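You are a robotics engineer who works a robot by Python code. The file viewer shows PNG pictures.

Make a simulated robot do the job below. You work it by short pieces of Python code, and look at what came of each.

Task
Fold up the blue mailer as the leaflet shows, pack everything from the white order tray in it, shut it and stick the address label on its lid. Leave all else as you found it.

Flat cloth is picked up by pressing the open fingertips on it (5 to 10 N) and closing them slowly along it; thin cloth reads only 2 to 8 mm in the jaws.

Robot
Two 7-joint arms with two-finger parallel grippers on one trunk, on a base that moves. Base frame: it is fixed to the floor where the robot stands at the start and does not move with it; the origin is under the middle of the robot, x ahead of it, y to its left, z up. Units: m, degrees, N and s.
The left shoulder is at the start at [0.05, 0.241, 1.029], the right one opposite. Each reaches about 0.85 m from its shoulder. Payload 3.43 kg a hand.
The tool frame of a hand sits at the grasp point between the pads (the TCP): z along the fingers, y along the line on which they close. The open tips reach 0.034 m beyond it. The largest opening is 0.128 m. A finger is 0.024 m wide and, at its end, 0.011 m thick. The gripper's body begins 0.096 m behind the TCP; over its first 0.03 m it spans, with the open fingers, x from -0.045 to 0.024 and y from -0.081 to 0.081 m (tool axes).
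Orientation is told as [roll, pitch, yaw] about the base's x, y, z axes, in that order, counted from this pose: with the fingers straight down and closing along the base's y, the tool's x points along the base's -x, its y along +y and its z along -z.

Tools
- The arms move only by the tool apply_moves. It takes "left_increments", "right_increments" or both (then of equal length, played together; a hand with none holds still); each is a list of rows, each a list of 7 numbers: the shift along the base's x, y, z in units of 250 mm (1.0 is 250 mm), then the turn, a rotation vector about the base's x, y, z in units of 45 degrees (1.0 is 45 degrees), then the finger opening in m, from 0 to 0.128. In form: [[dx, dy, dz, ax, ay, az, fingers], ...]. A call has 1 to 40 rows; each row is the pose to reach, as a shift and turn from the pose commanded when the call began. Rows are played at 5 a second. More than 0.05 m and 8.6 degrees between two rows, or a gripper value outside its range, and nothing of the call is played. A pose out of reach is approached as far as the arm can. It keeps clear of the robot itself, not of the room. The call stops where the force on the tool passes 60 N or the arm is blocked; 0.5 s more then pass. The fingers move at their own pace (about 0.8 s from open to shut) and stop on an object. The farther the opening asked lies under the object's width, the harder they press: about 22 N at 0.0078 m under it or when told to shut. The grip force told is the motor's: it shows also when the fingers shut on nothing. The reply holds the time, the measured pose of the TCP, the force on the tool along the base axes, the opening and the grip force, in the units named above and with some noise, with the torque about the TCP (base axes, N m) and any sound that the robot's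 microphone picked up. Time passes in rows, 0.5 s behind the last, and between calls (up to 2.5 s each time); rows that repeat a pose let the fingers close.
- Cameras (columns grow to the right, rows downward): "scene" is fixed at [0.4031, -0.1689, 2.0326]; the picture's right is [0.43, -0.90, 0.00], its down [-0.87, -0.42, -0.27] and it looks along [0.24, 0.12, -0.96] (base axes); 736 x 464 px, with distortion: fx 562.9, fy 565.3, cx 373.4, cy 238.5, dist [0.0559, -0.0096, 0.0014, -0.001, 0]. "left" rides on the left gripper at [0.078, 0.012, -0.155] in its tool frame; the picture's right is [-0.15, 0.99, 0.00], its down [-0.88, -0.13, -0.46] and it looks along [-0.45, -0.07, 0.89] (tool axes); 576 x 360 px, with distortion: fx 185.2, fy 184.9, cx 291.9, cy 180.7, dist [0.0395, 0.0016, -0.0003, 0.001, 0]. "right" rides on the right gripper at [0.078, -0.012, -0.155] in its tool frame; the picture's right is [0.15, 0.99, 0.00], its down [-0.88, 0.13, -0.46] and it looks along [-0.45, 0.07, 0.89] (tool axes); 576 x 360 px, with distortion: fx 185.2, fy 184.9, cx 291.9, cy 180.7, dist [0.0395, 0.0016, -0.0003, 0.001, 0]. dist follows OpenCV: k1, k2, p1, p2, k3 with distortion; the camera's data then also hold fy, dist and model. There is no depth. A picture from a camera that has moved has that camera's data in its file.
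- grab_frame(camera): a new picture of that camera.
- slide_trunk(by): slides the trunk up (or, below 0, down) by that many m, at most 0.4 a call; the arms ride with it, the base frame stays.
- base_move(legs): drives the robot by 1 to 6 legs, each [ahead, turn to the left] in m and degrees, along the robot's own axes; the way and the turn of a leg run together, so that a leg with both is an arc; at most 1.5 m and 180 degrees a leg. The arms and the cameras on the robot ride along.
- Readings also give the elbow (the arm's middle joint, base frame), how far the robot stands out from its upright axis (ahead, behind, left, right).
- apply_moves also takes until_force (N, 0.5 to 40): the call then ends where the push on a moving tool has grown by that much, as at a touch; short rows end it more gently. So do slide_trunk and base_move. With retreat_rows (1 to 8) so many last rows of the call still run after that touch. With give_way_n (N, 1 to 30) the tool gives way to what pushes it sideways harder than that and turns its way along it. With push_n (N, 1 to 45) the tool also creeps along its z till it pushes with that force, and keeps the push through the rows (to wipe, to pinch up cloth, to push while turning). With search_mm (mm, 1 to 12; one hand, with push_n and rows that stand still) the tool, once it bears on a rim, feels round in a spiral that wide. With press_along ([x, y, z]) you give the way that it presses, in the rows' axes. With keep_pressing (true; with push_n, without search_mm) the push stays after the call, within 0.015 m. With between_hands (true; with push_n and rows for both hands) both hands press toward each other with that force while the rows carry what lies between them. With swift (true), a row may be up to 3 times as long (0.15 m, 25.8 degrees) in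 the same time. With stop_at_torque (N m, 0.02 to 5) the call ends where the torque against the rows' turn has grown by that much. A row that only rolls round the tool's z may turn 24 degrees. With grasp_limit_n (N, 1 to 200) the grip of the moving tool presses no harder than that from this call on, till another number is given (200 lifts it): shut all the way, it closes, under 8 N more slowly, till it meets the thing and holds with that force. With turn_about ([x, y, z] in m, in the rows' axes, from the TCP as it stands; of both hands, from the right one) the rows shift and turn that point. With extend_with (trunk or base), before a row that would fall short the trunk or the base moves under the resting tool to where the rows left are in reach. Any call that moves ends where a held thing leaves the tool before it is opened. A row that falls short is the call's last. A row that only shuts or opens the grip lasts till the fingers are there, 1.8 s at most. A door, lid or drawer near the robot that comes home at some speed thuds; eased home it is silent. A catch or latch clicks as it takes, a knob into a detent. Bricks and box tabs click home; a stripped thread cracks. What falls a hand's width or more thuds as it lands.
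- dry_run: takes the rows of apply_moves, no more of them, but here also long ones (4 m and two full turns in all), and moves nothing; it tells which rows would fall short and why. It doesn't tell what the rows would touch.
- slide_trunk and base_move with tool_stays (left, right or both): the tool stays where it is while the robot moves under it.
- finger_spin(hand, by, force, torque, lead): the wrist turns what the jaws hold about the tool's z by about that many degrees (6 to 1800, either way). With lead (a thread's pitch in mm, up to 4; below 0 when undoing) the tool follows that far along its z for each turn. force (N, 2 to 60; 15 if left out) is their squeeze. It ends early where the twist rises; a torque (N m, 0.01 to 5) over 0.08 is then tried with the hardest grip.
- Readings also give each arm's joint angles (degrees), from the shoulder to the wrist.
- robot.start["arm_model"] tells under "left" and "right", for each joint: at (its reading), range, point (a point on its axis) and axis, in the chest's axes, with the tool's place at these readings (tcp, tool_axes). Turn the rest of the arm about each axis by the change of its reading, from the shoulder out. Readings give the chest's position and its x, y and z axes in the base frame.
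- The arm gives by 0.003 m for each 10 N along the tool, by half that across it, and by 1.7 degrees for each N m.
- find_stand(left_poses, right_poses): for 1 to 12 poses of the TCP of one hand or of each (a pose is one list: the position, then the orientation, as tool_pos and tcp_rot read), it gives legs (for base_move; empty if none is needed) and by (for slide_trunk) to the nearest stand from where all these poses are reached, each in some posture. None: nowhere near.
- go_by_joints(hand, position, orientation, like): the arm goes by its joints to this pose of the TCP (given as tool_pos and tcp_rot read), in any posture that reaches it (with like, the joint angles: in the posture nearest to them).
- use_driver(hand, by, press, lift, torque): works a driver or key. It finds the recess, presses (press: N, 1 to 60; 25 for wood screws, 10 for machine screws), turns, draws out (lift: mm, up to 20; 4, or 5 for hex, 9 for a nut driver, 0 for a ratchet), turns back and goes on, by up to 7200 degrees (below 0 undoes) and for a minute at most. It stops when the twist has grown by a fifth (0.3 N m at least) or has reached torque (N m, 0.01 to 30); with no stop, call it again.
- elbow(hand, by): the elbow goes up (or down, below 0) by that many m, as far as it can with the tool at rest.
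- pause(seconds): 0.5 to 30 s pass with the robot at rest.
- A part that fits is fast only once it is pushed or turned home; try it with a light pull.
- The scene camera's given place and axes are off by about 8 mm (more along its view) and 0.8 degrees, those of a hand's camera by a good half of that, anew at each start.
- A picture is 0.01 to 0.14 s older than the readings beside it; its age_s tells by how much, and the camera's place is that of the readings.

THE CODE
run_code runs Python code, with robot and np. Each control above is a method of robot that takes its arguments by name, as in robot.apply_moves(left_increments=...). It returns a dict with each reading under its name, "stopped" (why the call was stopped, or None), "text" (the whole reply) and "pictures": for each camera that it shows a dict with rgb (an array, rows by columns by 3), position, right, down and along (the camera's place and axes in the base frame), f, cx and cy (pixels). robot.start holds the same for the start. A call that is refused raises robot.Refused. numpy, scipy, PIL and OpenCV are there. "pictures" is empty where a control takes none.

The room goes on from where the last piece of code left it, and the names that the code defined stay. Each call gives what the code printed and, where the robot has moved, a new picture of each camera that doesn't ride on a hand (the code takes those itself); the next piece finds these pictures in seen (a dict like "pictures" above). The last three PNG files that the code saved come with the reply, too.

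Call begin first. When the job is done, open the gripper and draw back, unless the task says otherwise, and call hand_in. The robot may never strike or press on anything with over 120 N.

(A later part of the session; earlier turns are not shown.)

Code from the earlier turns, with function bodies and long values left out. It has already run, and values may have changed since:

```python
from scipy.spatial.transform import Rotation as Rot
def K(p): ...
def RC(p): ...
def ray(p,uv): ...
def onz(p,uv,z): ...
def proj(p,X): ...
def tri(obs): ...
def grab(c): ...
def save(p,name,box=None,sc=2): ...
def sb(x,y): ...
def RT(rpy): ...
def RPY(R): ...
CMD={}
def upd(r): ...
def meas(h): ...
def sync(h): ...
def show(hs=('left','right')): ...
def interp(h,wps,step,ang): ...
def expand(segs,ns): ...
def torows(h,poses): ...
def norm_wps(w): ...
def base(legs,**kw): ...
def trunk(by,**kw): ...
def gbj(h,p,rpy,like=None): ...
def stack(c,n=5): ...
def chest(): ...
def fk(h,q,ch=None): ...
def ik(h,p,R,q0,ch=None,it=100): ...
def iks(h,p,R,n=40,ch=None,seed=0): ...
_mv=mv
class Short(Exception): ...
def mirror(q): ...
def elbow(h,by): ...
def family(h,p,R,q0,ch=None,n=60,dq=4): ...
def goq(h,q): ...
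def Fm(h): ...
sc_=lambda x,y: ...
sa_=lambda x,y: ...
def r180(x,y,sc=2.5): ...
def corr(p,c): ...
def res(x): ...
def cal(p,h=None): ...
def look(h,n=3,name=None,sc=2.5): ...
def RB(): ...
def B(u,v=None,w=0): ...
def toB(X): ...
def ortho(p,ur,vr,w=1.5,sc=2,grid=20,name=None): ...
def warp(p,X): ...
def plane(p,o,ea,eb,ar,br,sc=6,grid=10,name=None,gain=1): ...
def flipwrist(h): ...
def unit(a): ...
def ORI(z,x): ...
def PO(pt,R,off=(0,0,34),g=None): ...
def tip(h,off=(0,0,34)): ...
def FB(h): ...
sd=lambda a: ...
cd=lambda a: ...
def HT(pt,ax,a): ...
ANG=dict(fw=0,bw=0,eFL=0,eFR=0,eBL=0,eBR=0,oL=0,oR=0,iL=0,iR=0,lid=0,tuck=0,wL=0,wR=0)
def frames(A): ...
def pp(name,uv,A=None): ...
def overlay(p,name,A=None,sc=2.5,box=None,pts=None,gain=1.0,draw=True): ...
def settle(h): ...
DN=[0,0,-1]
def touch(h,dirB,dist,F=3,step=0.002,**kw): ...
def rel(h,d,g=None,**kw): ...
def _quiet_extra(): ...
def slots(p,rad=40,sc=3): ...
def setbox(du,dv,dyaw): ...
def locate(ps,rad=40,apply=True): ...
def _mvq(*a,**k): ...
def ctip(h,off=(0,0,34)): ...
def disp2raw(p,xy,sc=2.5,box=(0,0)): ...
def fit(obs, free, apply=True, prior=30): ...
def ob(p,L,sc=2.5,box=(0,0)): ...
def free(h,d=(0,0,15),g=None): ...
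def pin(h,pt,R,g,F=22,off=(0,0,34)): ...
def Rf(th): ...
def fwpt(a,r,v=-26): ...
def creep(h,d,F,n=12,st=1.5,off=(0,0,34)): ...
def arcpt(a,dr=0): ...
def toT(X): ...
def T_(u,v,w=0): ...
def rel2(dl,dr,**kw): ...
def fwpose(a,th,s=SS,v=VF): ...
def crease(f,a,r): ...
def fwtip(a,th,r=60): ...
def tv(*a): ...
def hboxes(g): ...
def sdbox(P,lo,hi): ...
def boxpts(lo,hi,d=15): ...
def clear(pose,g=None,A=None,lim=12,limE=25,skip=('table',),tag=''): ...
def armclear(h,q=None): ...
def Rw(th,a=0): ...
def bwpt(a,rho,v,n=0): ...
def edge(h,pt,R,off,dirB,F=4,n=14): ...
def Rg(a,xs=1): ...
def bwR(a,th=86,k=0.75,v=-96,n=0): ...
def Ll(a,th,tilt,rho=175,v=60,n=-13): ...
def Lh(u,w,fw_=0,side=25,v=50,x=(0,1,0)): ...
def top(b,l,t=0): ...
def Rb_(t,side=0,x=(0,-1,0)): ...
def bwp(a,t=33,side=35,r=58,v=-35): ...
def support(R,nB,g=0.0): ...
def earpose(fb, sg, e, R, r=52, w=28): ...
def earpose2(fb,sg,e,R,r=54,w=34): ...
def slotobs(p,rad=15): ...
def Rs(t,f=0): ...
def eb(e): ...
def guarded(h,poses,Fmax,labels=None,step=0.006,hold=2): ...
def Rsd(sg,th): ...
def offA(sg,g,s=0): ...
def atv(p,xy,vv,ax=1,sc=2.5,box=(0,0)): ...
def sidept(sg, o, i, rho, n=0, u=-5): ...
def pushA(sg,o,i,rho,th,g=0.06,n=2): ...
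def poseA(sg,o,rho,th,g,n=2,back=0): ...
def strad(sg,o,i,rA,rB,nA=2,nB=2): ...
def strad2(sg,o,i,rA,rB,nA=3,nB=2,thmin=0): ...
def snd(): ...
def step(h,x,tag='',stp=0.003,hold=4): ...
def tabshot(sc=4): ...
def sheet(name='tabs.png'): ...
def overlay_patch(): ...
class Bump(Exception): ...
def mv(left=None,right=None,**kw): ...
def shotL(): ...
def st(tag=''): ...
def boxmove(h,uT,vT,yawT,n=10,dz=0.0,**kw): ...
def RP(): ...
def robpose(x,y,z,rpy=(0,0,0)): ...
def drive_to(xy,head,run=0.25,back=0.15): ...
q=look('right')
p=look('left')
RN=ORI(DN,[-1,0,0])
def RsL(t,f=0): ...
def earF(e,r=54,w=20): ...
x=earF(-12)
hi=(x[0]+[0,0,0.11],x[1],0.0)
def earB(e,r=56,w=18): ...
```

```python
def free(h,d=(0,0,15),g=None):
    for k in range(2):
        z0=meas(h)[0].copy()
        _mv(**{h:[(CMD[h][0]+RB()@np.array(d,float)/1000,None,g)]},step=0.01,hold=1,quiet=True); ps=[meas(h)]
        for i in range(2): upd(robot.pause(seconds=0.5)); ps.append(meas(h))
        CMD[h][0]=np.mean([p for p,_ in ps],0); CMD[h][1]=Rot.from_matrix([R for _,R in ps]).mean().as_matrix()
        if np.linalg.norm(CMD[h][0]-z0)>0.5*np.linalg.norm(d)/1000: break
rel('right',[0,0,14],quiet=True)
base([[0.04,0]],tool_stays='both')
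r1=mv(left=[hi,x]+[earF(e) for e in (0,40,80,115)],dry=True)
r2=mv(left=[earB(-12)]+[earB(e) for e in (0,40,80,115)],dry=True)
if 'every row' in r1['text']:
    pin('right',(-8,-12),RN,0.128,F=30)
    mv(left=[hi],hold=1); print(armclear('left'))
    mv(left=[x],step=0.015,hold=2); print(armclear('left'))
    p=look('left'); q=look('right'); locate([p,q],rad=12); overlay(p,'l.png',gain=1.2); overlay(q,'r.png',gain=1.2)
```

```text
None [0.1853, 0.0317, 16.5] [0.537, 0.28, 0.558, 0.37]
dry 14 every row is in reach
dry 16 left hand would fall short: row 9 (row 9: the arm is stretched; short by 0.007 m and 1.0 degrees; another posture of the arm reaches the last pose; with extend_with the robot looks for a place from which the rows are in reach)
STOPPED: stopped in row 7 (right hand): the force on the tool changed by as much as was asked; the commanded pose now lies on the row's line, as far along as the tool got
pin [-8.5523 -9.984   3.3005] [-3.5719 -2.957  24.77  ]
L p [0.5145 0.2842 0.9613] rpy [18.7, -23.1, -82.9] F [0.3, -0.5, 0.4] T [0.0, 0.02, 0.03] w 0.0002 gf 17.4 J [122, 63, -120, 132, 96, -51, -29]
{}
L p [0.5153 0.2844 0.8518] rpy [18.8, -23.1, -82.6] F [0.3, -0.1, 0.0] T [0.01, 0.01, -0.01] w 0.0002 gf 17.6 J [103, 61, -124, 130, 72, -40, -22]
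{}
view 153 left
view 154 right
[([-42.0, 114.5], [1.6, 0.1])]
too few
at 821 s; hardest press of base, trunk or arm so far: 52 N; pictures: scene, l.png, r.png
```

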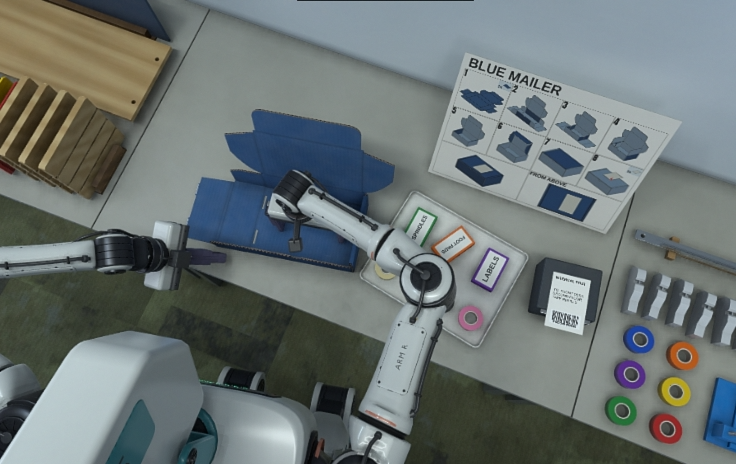

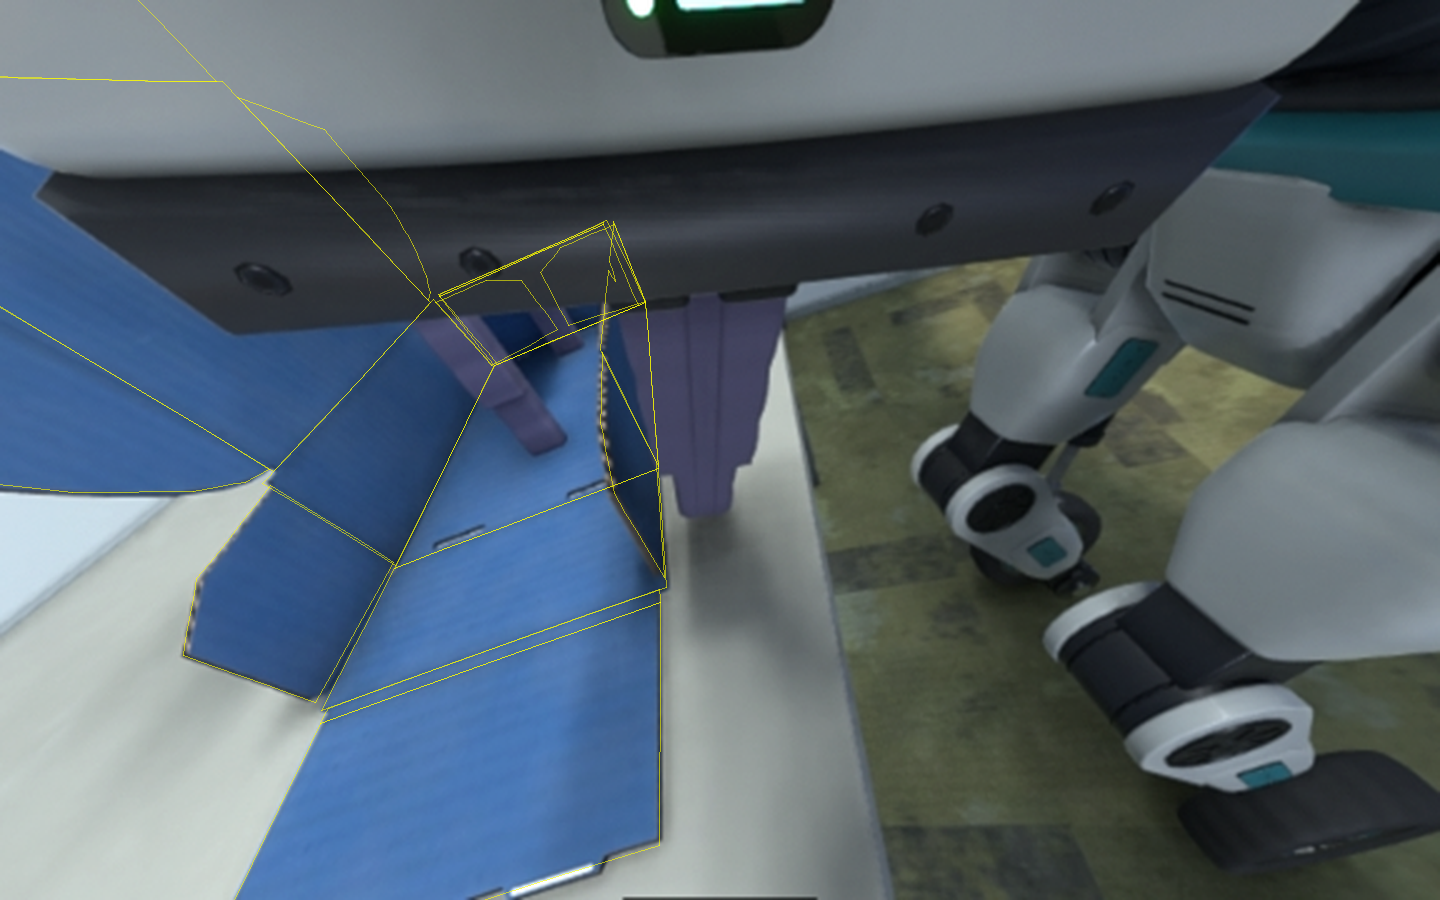

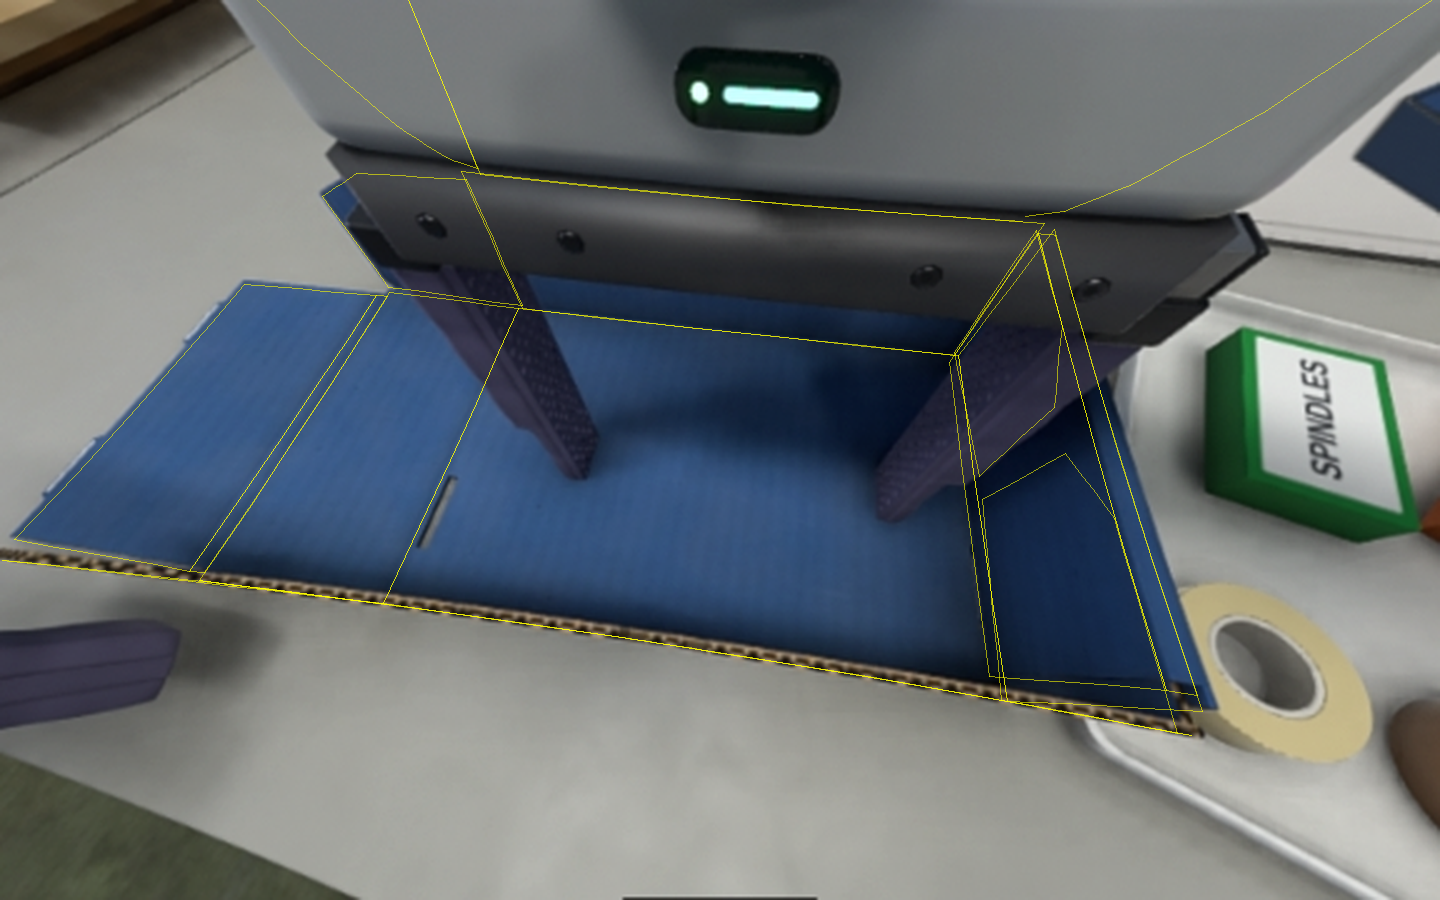

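```python
es=[0,10,22,35,50,65,80,92,104,116]
ok=guarded('left',[earF(e) for e in es],11,labels=es,step=0.007,hold=1)
ANG['eFL']=116
p=look('left'); q=look('right'); overlay(p,'l.png',gain=1.2,draw=False); overlay(q,'r.png',gain=1.2)
```

```text
0 [-93.8 170.1  21.1] [0.7 0.3 0.6]
10 [-82.6 170.7  21.9] [-0.4 -1.2 -1.5]
22 [-75.1 173.6  20.9] [-1.  -0.7  0.2]
35 [-64.3 170.1  19.9] [-1.  -0.4 -0.2]
50 [-50.6 164.6  22. ] [-1.3  0.1  0.9]
65 [-39.4 154.6  20. ] [-0.7 -0.5 -1.2]
80 [-30.3 140.1  20.2] [ 0.1  0.3 -0.1]
92 [-27.6 128.7  20.6] [-0.3  0.5  0.5]
104 [-25.7 118.4  21.5] [-0.9  1.2  0.1]
116 [-25.8 107.8  21.7] [-1.4  1.3 -0.1]
view 155 left
view 156 right
at 831 s; hardest press of base, trunk or arm so far: 52 N; pictures: scene, l.png, r.png
```

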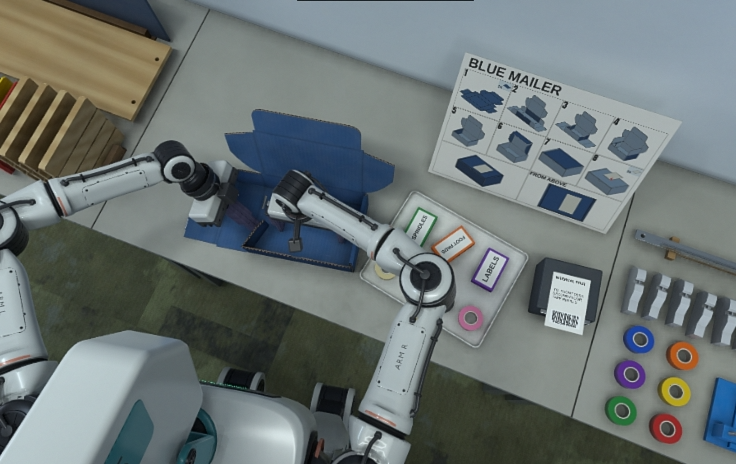

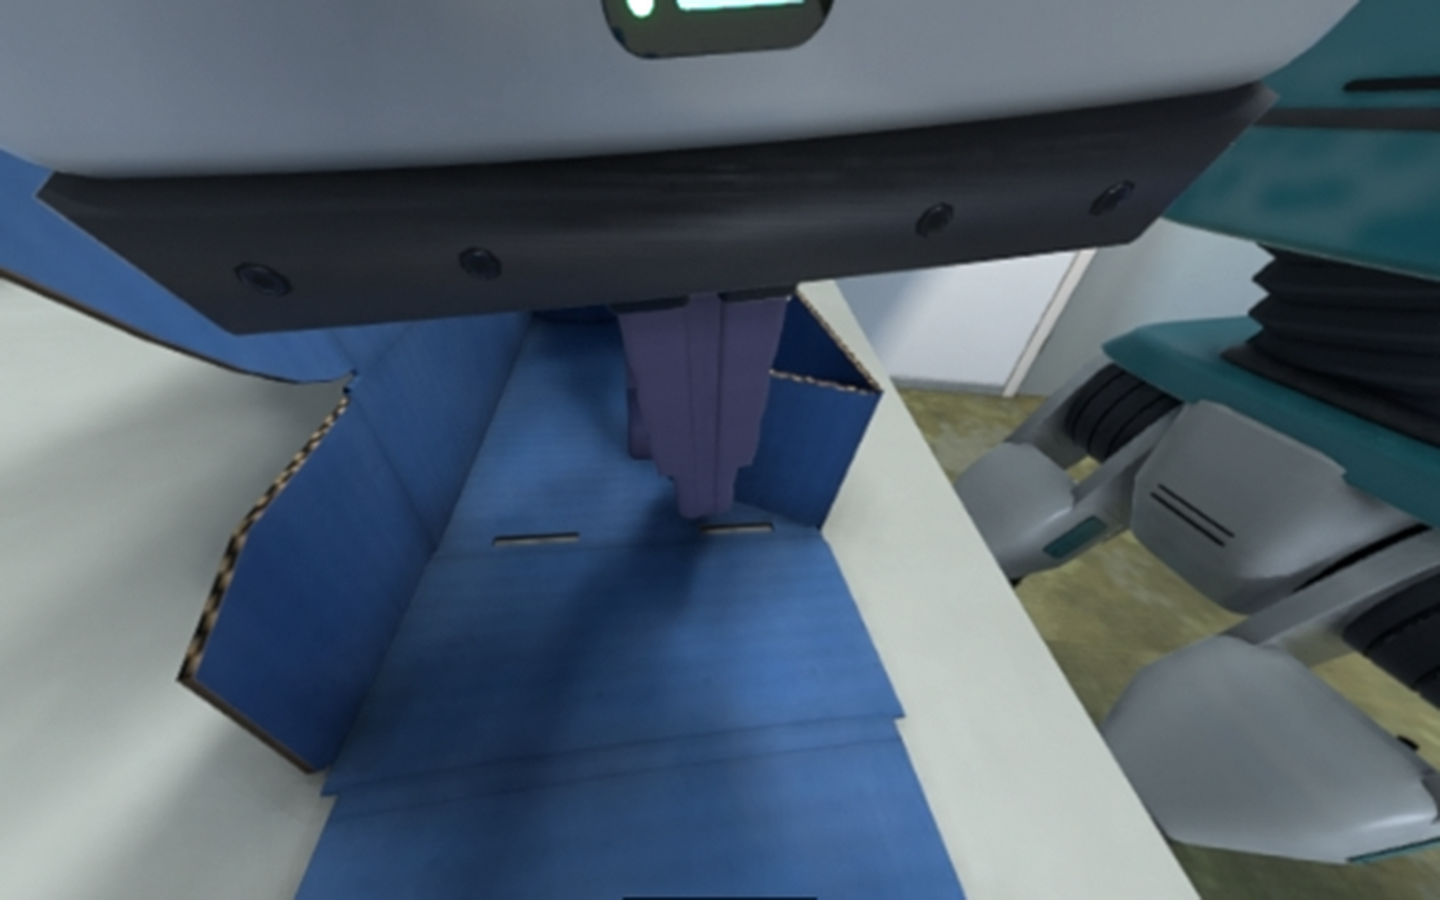

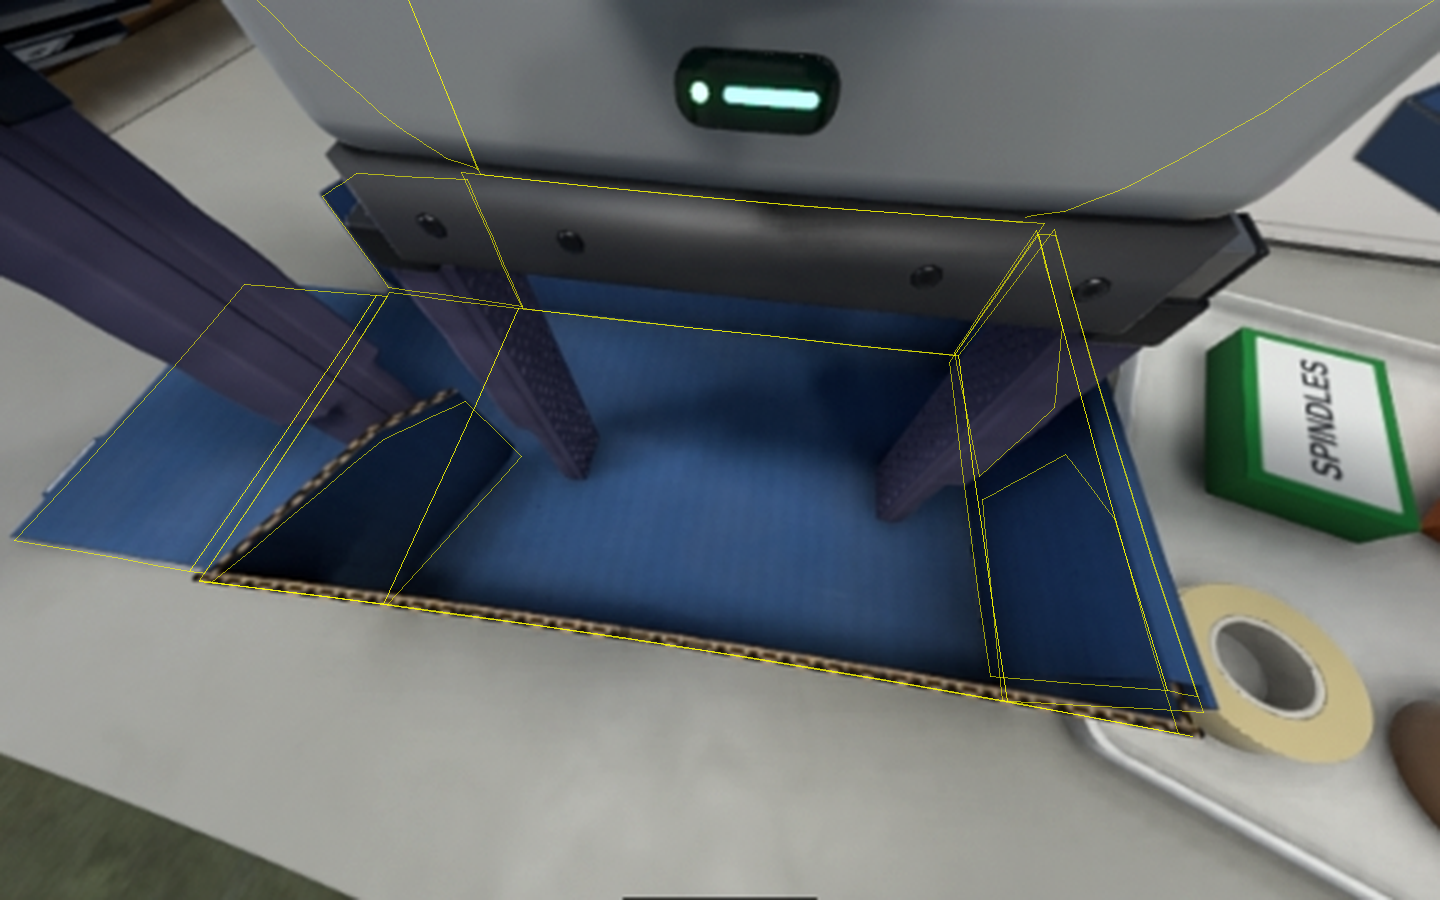

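```python
mv(left=[earF(100),earF(85),earF(72)],step=0.008,quiet=True)
ANG['eFL']=86
def earB(e,r=56,w=18): return earpose2(1,1,e,RsL(38,-2+max(e,0)*0.13),r=r,w=w)
Rb=RsL(38,0)
path=[PO([0,180,60],Rb,g=0.0),PO([50,196,88],Rb,g=0.0),PO([80,196,90],Rb,g=0.0),PO([108,196,88],Rb,g=0.0),PO([106,185,50],Rb,g=0.0),earB(-9)]
for i,x in enumerate(path): clear(x,tag=str(i),lim=12)
mv(left=path,dry=True)
```

```text
0 {}
1 {}
2 {}
3 {}
4 {'f-/eBL': 11}
5 {'f-/eBL': 10, 'F-/eBL': 5}
dry 12 every row is in reach
at 832 s; hardest press of base, trunk or arm so far: 52 N; pictures: scene
```

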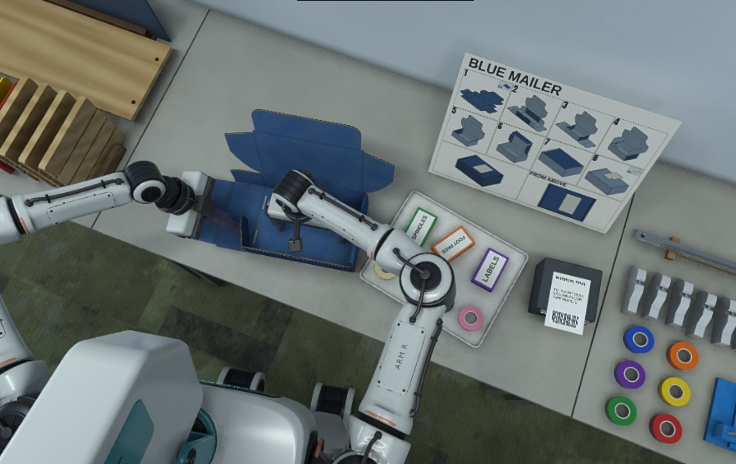

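```python
def safe(h,poses,Fmax=8,amin=15,step=0.015,hold=0,labels=None):
    for i,x in enumerate(poses):
        mv(**{h:[x]},step=step,hold=hold,quiet=True); f=FB(h); a=armclear(h); print(labels[i] if labels is not None else i,tip(h).round(1),f.round(1),a,snd() or '')
        if np.linalg.norm(f)>Fmax or (a and min(a.values())<amin): print('GUARD'); return False
    return True
safe('left',path); show(['left'])
p=look('left'); overlay(p,'l.png',gain=1.2)
```

```text
0 [ -0.1 179.8  59.4] [0.9 0.1 0.1] {} 
1 [ 50.1 197.   87.6] [ 0.1 -0.1  0.7] {} 
2 [ 79.  197.4  90. ] [0.5 0.3 0.4] {} 
3 [105.5 195.   88.2] [ 0.8  0.1 -0.5] {} 
!! off left 0.0045 0.2
4 [102.  185.4  48.3] [ 0.4  0.4 -0.3] {} 
5 [102.1 169.6  18. ] [0.4 0.9 0.3] {} 
L p [0.7247 0.3498 0.8446] rpy [-2.9, -38.3, -73.4] F [0.2, 1.0, 0.3] T [-0.03, -0.01, 0.02] w 0.0002 gf 16.9 J [81, 24, -99, 38, 135, -73, -88]
view 157 left
at 840 s; hardest press of base, trunk or arm so far: 52 N; pictures: scene, l.png
```

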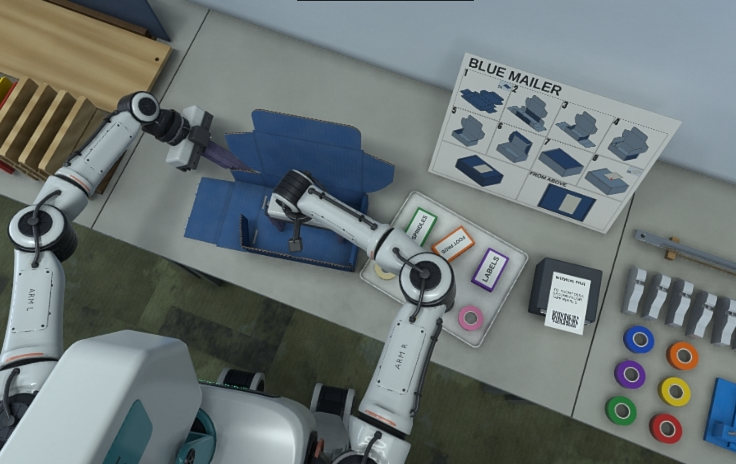

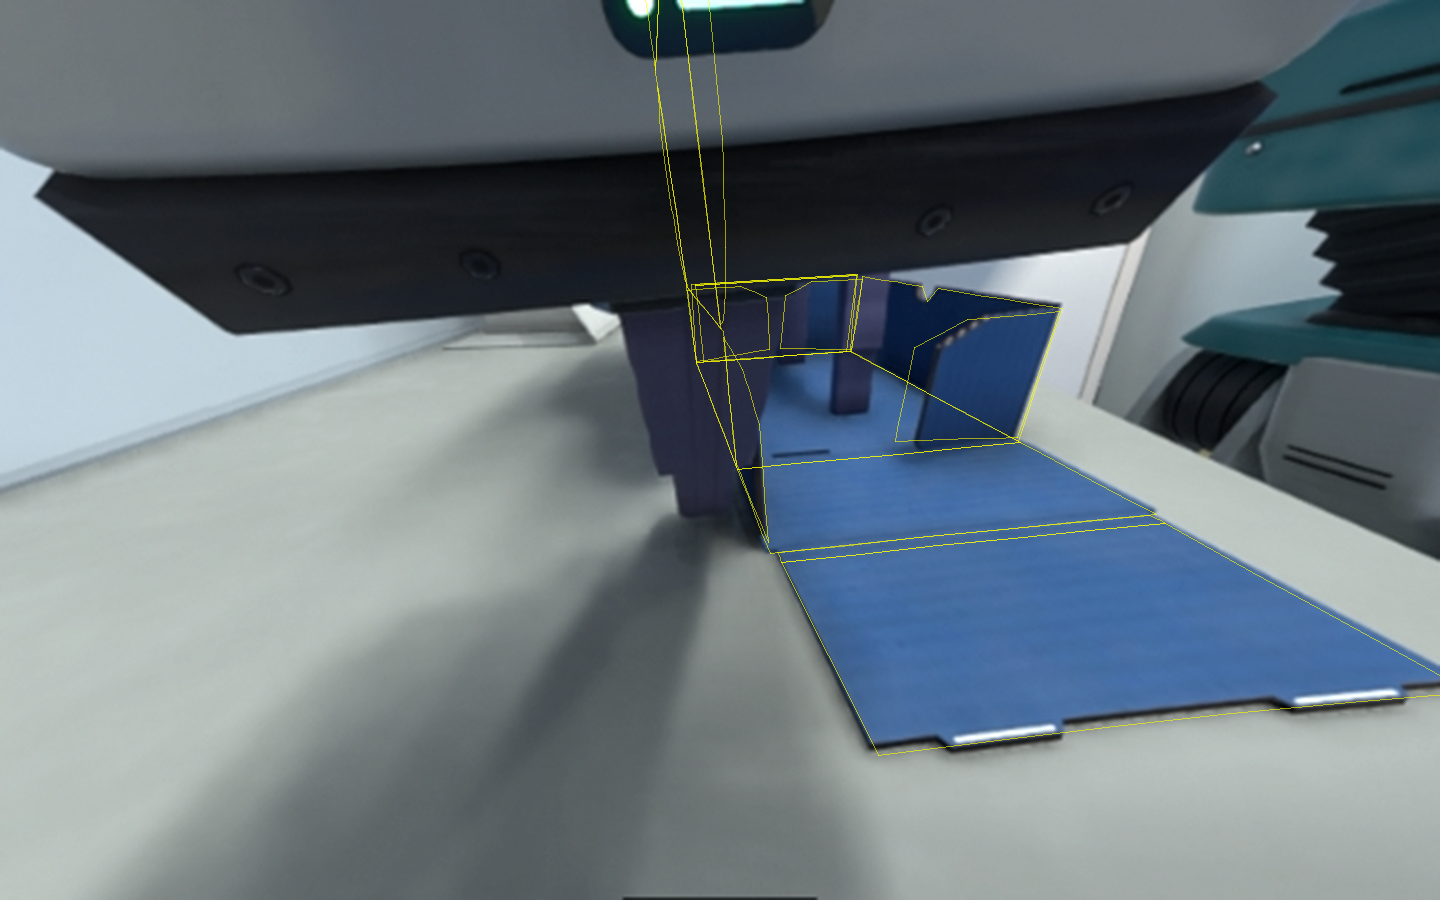

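```python
es=[0,10,22,35,50,65,80,92,104,116,127,138]
ok=safe('left',[earB(e,r=55,w=19) for e in es],Fmax=10,labels=es,step=0.007,hold=1)
ANG['eBL']=138
q=look('right'); overlay(q,'r0.png',gain=1.2)
if ok:
    safe('left',[earB(e,r=55,w=20) for e in (120,100,85,72,60)],step=0.01)
    mv(left=[PO([10,200,70],RsL(30,0),g=0.0)],hold=1,quiet=True)
    ANG.update(eBL=88,eFL=68)
    p=look('left'); q=look('right'); overlay(p,'l.png',gain=1.2); overlay(q,'r.png',gain=1.2)
```

```text
0 [ 91.7 172.1  18.7] [0.1 0.7 0. ] {} 
10 [ 83.2 172.6  19.4] [0.4 0.4 0.3] {} 
22 [ 73.4 173.4  20.5] [ 1.5 -0.1 -0.2] {} 
35 [ 60.7 170.3  21. ] [ 1.  -0.7  0.4] {} 
50 [ 47.4 163.9  19.3] [0.8 0.2 1.2] {} 
65 [ 36.  154.2  18.8] [ 0.9  0.3 -0.3] {} 
80 [ 26.9 139.7  20. ] [0.1 1.3 0.4] {} 
92 [ 23.7 126.2  19.5] [ 0.4  0.9 -0.5] {} 
104 [ 22.8 114.7  18.5] [0.2 0.6 0.2] {} 
116 [ 25.7 105.2  20.2] [0.8 1.6 0.4] {} 
127 [26.1 96.1 19.2] [-0.1  1.2  0.1] {} 
138 [32.6 85.8 19.4] [-0.2  0.4 -1.2] {} 
view 158 right
0 [ 25.6 101.4  21.4] [-0.7  0.4 -1.1] {} 
1 [ 22.4 121.1  20.4] [0.7 0.  0.6] {} 
2 [ 23.6 134.4  19.9] [-0.3 -1.2 -0.5] {} 
3 [ 29.8 147.5  20.8] [-0.  -0.5 -1. ] {} 
4 [ 39.4 158.   19.6] [ 0.5  0.6 -0.3] {} 
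view 159 left
view 160 right
at 855 s; hardest press of base, trunk or arm so far: 52 N; pictures: scene, r0.png, l.png, r.png
```

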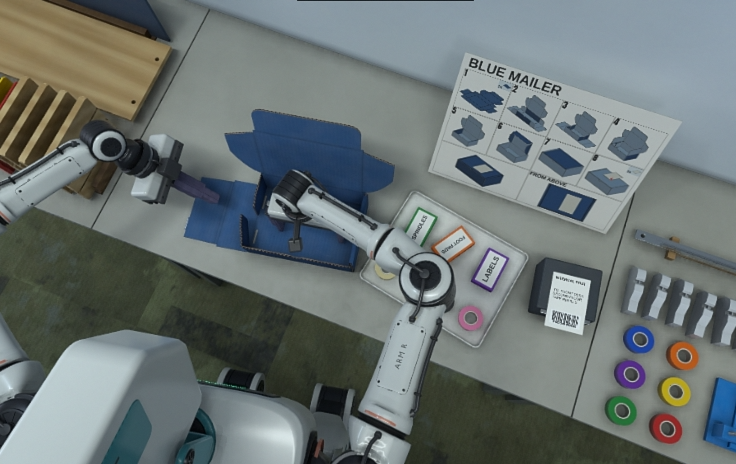

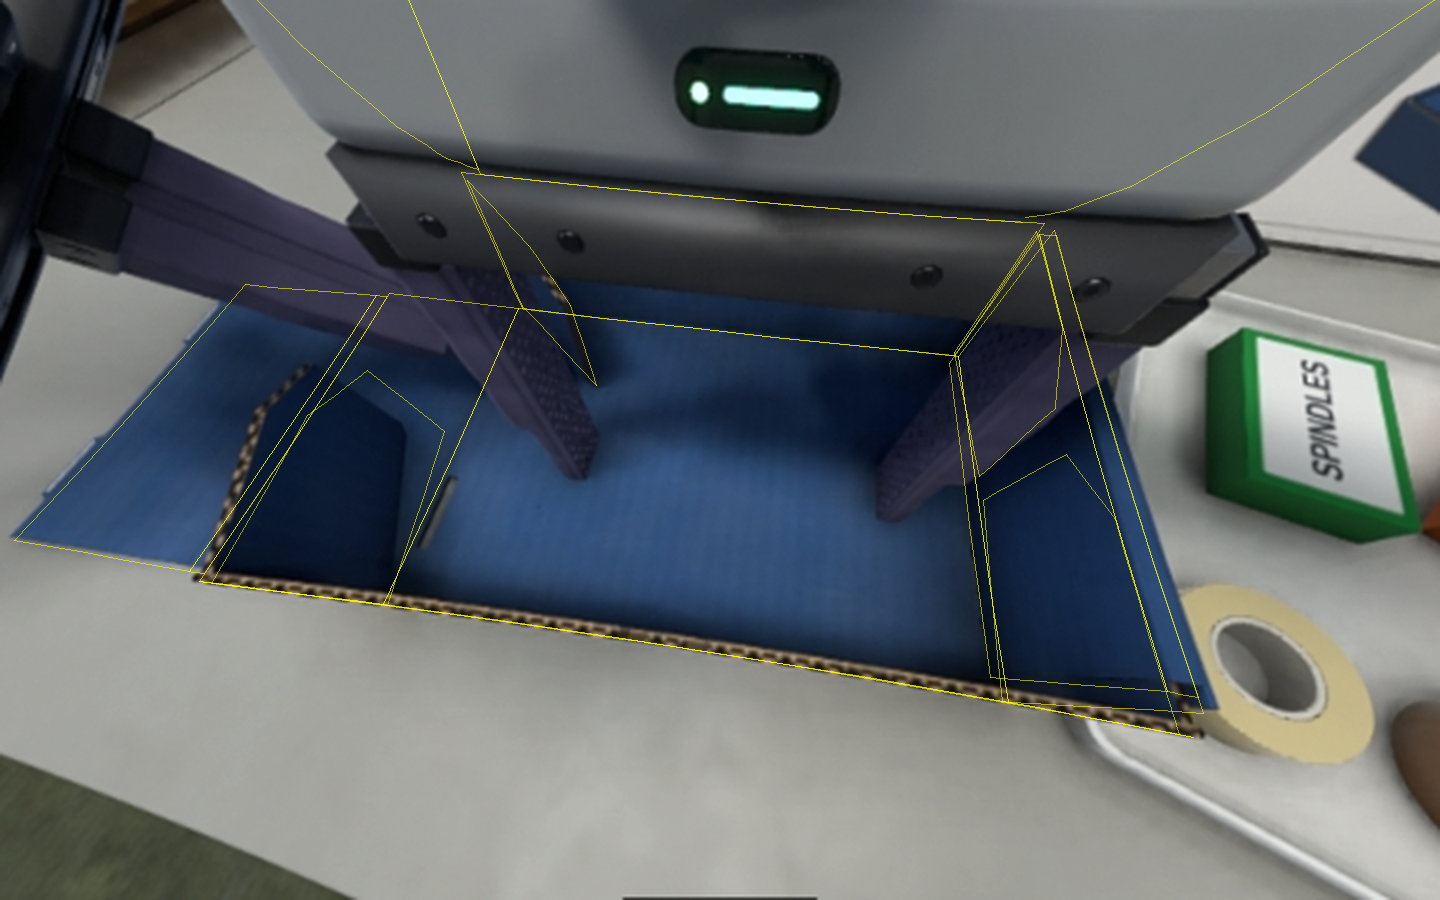

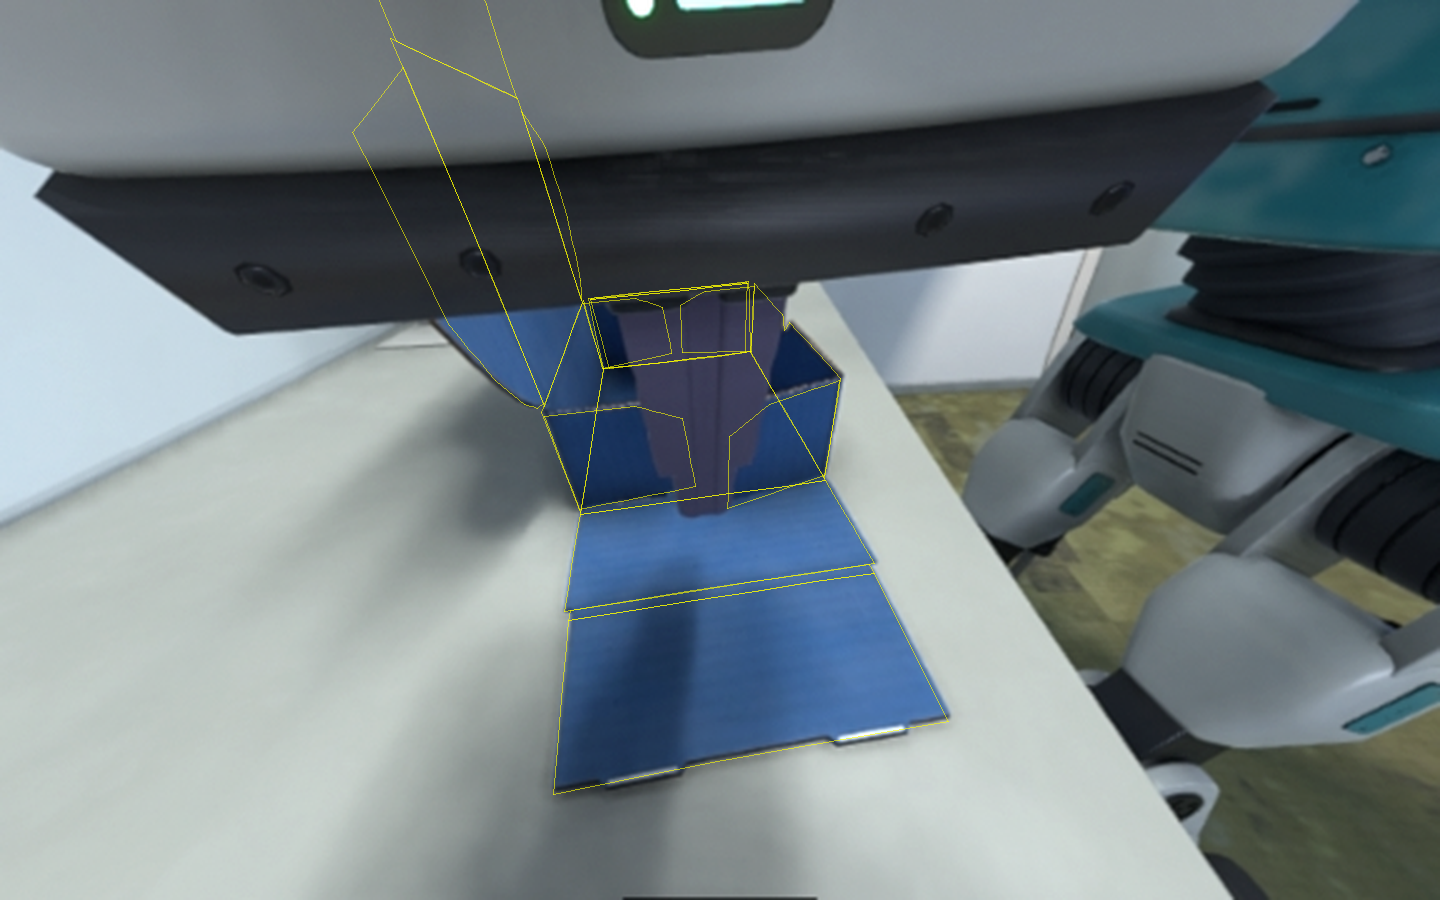

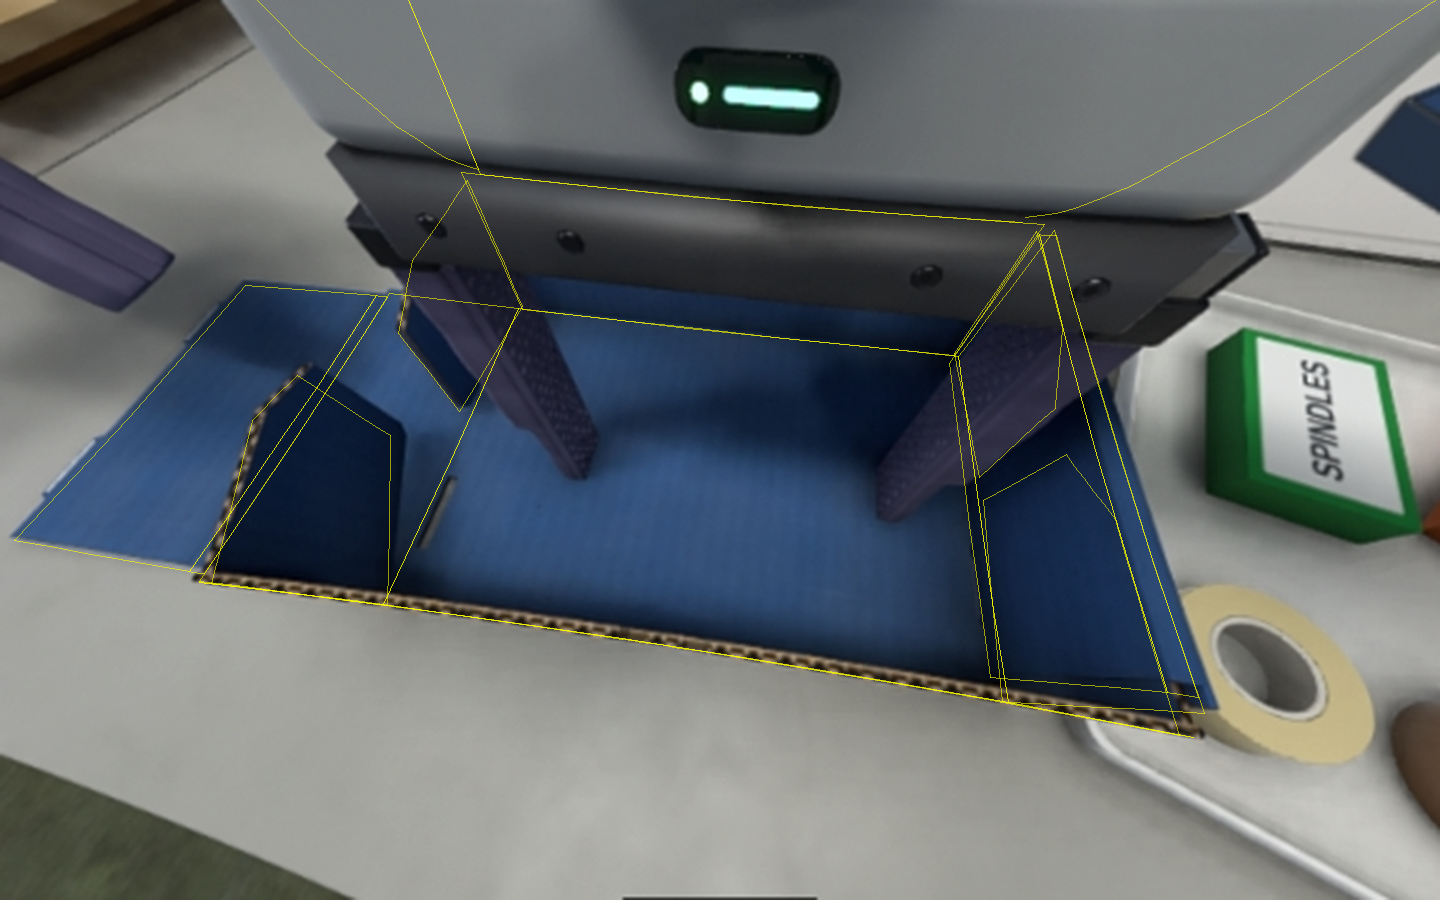

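```python
def earF(e,r=54,w=20): return earpose2(-1,1,e,RsL(32,4-max(e-50,0)*0.2),r=r,w=w)
safe('left',[PO([-25,180,30],RsL(32,4),g=0.0),earF(60)],step=0.015)
es=[75,90,104,116,127,138]
ok=safe('left',[earF(e) for e in es],Fmax=7,labels=es,step=0.007,hold=1)
safe('left',[earF(e) for e in (120,100,85,70)],step=0.01)
mv(left=[PO([-5,215,95],RsL(20,0),g=0.0)],hold=1,quiet=True)
ANG.update(eBL=90,eFL=90)
p=look('left'); q=look('right'); overlay(p,'l.png',gain=1.2); overlay(q,'r.png',gain=1.2)
```

```text
0 [-25.7 180.7  29.5] [ 0.5 -0.1 -0.7] {} 
1 [-41.9 157.1  19.3] [-0.3  1.1 -0.4] {} 
75 [-31.7 143.5  20. ] [-0.8 -0.1  0.8] {} 
90 [-27.2 128.4  19.5] [-0.1 -0.1 -0.3] {} 
104 [-25.  117.4  20.7] [0.5 0.7 0.4] {} 
116 [-26.8 106.3  21.2] [-0.6  0.8 -0.6] {} 
127 [-29.1  96.4  20.7] [ 0.3  1.2 -1.1] {} 
138 [-34.3  88.   23.2] [1.1 0.5 0.2] {} 
0 [-27.1 104.   22.3] [-0.7 -0.1 -0.1] {} 
1 [-26.7 120.9  21.8] [-0.1 -0.1 -0.2] {} 
2 [-29.2 133.9  21.2] [ 0.3 -1.  -0.6] {} 
3 [-34.5 150.3  20. ] [ 0.6  0.7 -0.1] {} 
view 161 left
view 162 right
at 868 s; hardest press of base, trunk or arm so far: 52 N; pictures: scene, l.png, r.png
```

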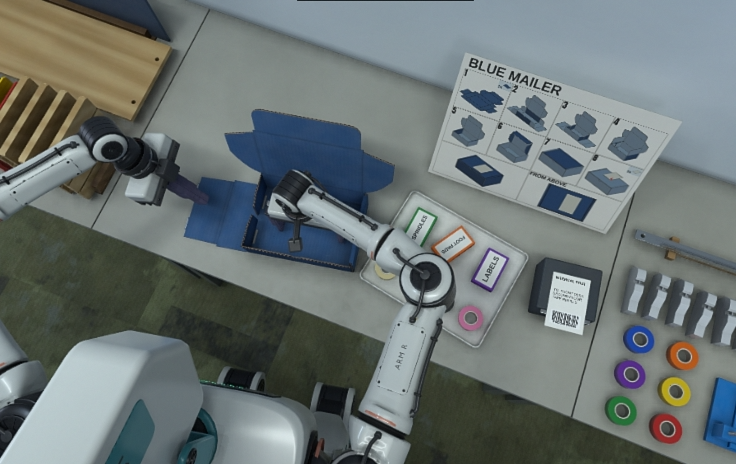

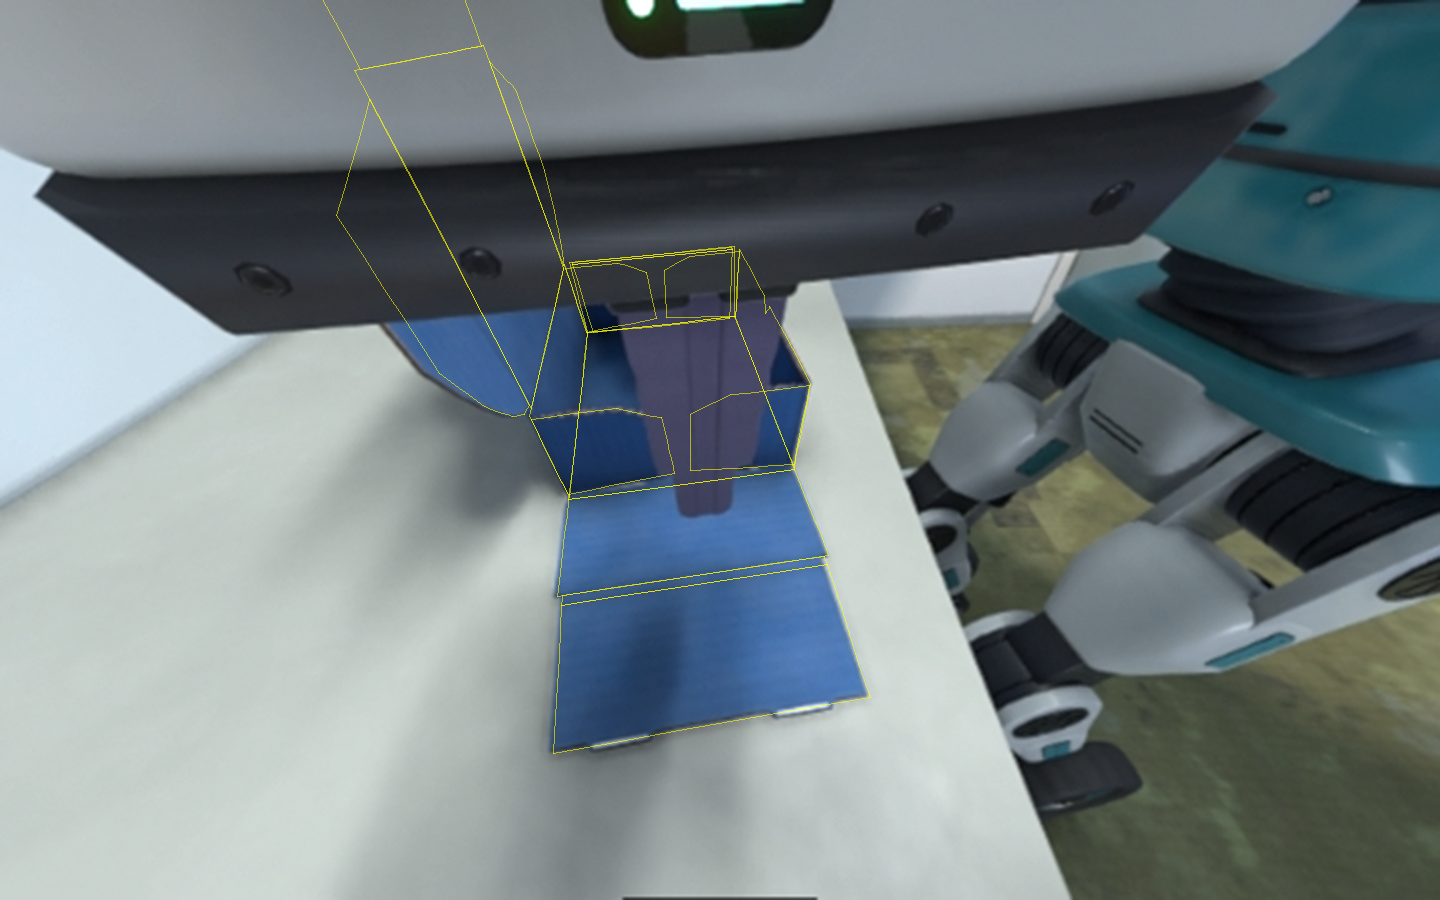

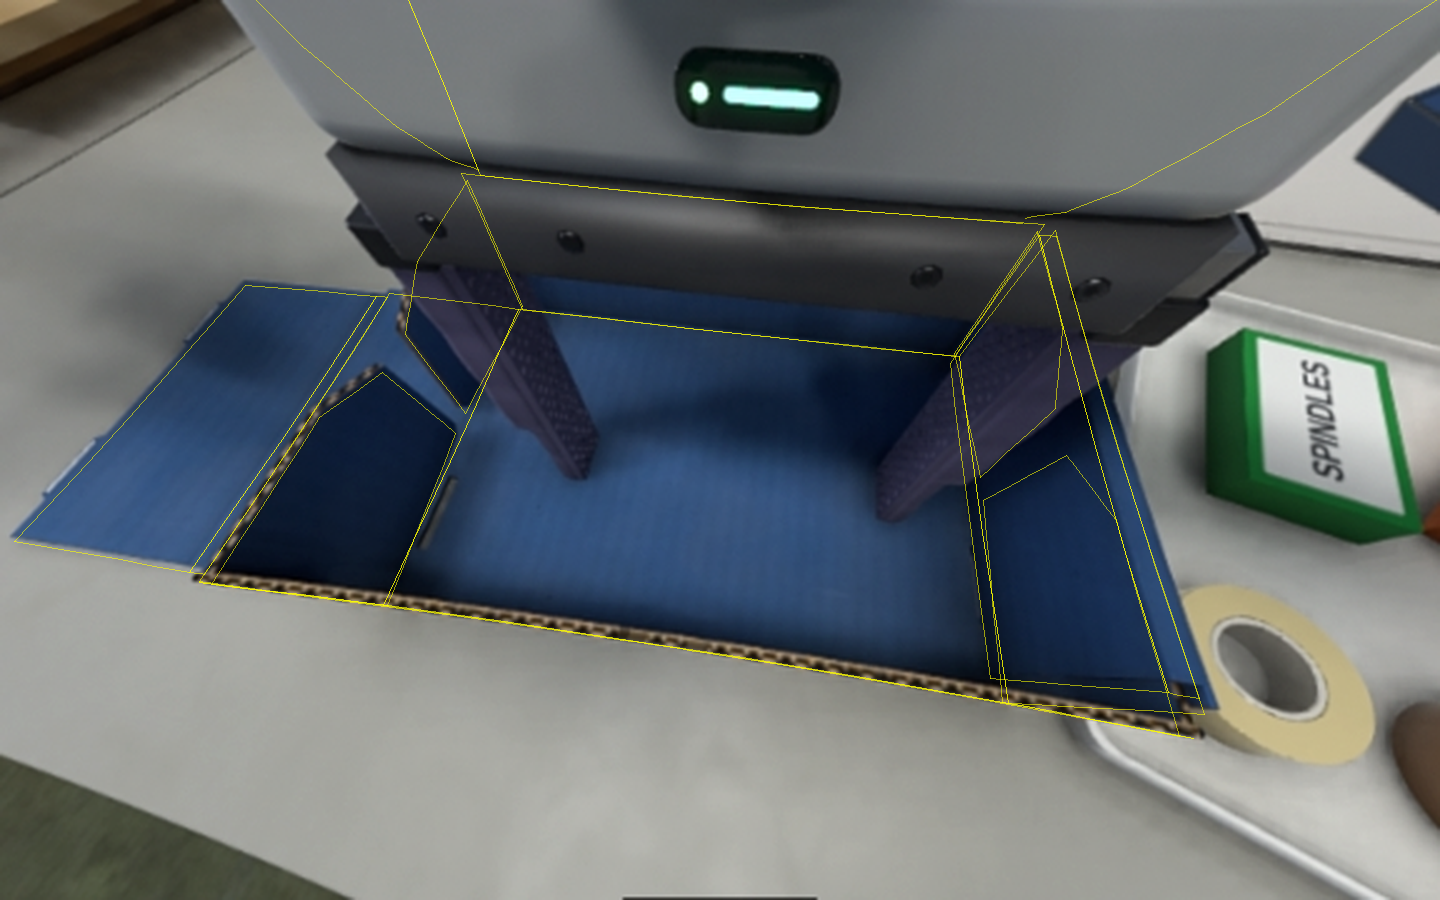

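```python
def Rsd2(sg,th,ph): return ORI([sd(ph),-sg*cd(ph)*sd(th),-cd(ph)*cd(th)],[-cd(ph),-sg*sd(ph)*sd(th),-sd(ph)*cd(th)])
def liftpose(o,s,th,ph,g=0.05,n=2,u=-5,i=0,dz=0):
    R=Rsd2(1,th,ph)
    if o+i<90-th:
        pt,_=sidept(1,o,i,152,n,u); return PO(pt+[0,0,dz],R,np.array(offA(1,g,s/cd(ph))),g)
    pt,nb=sidept(1,o,i,152-s,n,u); nw=RB()@nb
    cand=[np.array([x,g*500+t,34.]) for t in(0,11) for x in(-12,12)]
    off=min(cand,key=lambda c:nw@(R@c)); off2=off.copy()
    x=PO(pt,R,off,g); du=(RB().T@(R@np.array([off[0],0,0])))[0]
    return (x[0]+RB()@np.array([du,0,0])/1000,x[1],g)
LS=[(12,24,50,25),(20,26,50,25),(30,28,48,22),(40,30,46,18),(50,32,44,12),(62,34,42,6),(75,34,40,0),(84,34,40,0),(90,34,40,0)]
for s in LS:
    x=liftpose(*s); clear(x,A=dict(ANG,oL=s[0]),tag=str(s),lim=6); print('    tipA',toB(x[0]+x[1]@np.array(offA(1,0.05))/1000).round(0))
x0=liftpose(12,24,50,25); xa=(x0[0]+RB()@np.array([-10,45,8])/1000,x0[1],0.05); clear(xa,tag='xa')
xh=(xa[0]+[0,0,0.06],xa[1],0.05); clear(xh,tag='xh')
mv(left=[xh,xa,x0]+[liftpose(*s) for s in LS[1:]],dry=True)
```

```text
(12, 24, 50, 25) {'f+/iL': 2}
    tipA [  6. 251.  15.]
(20, 26, 50, 25) {'f+/iL': 2}
    tipA [  7. 244.  34.]
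(30, 28, 48, 22) {'f+/iL': 2}
    tipA [  6. 232.  57.]
(40, 30, 46, 18) {'f+/iL': 2}
    tipA [  5. 216.  76.]
(50, 32, 44, 12) {'f+/iL': 2}
    tipA [ -5. 200.  93.]
(62, 34, 42, 6) {'f+/iL': 2}
    tipA [ -5. 178. 105.]
(75, 34, 40, 0) {'f+/iL': 3}
    tipA [ -5. 152. 114.]
(84, 34, 40, 0) {'f+/iL': 3}
    tipA [ -5. 134. 118.]
(90, 34, 40, 0) {'f+/iL': 3}
    tipA [ -5. 122. 119.]
xa {'body/stack': 14, 'wrist/stack': 21}
xh {'body/stack': 14}
dry 27 every row is in reach
at 868 s; hardest press of base, trunk or arm so far: 52 N; pictures: scene
```

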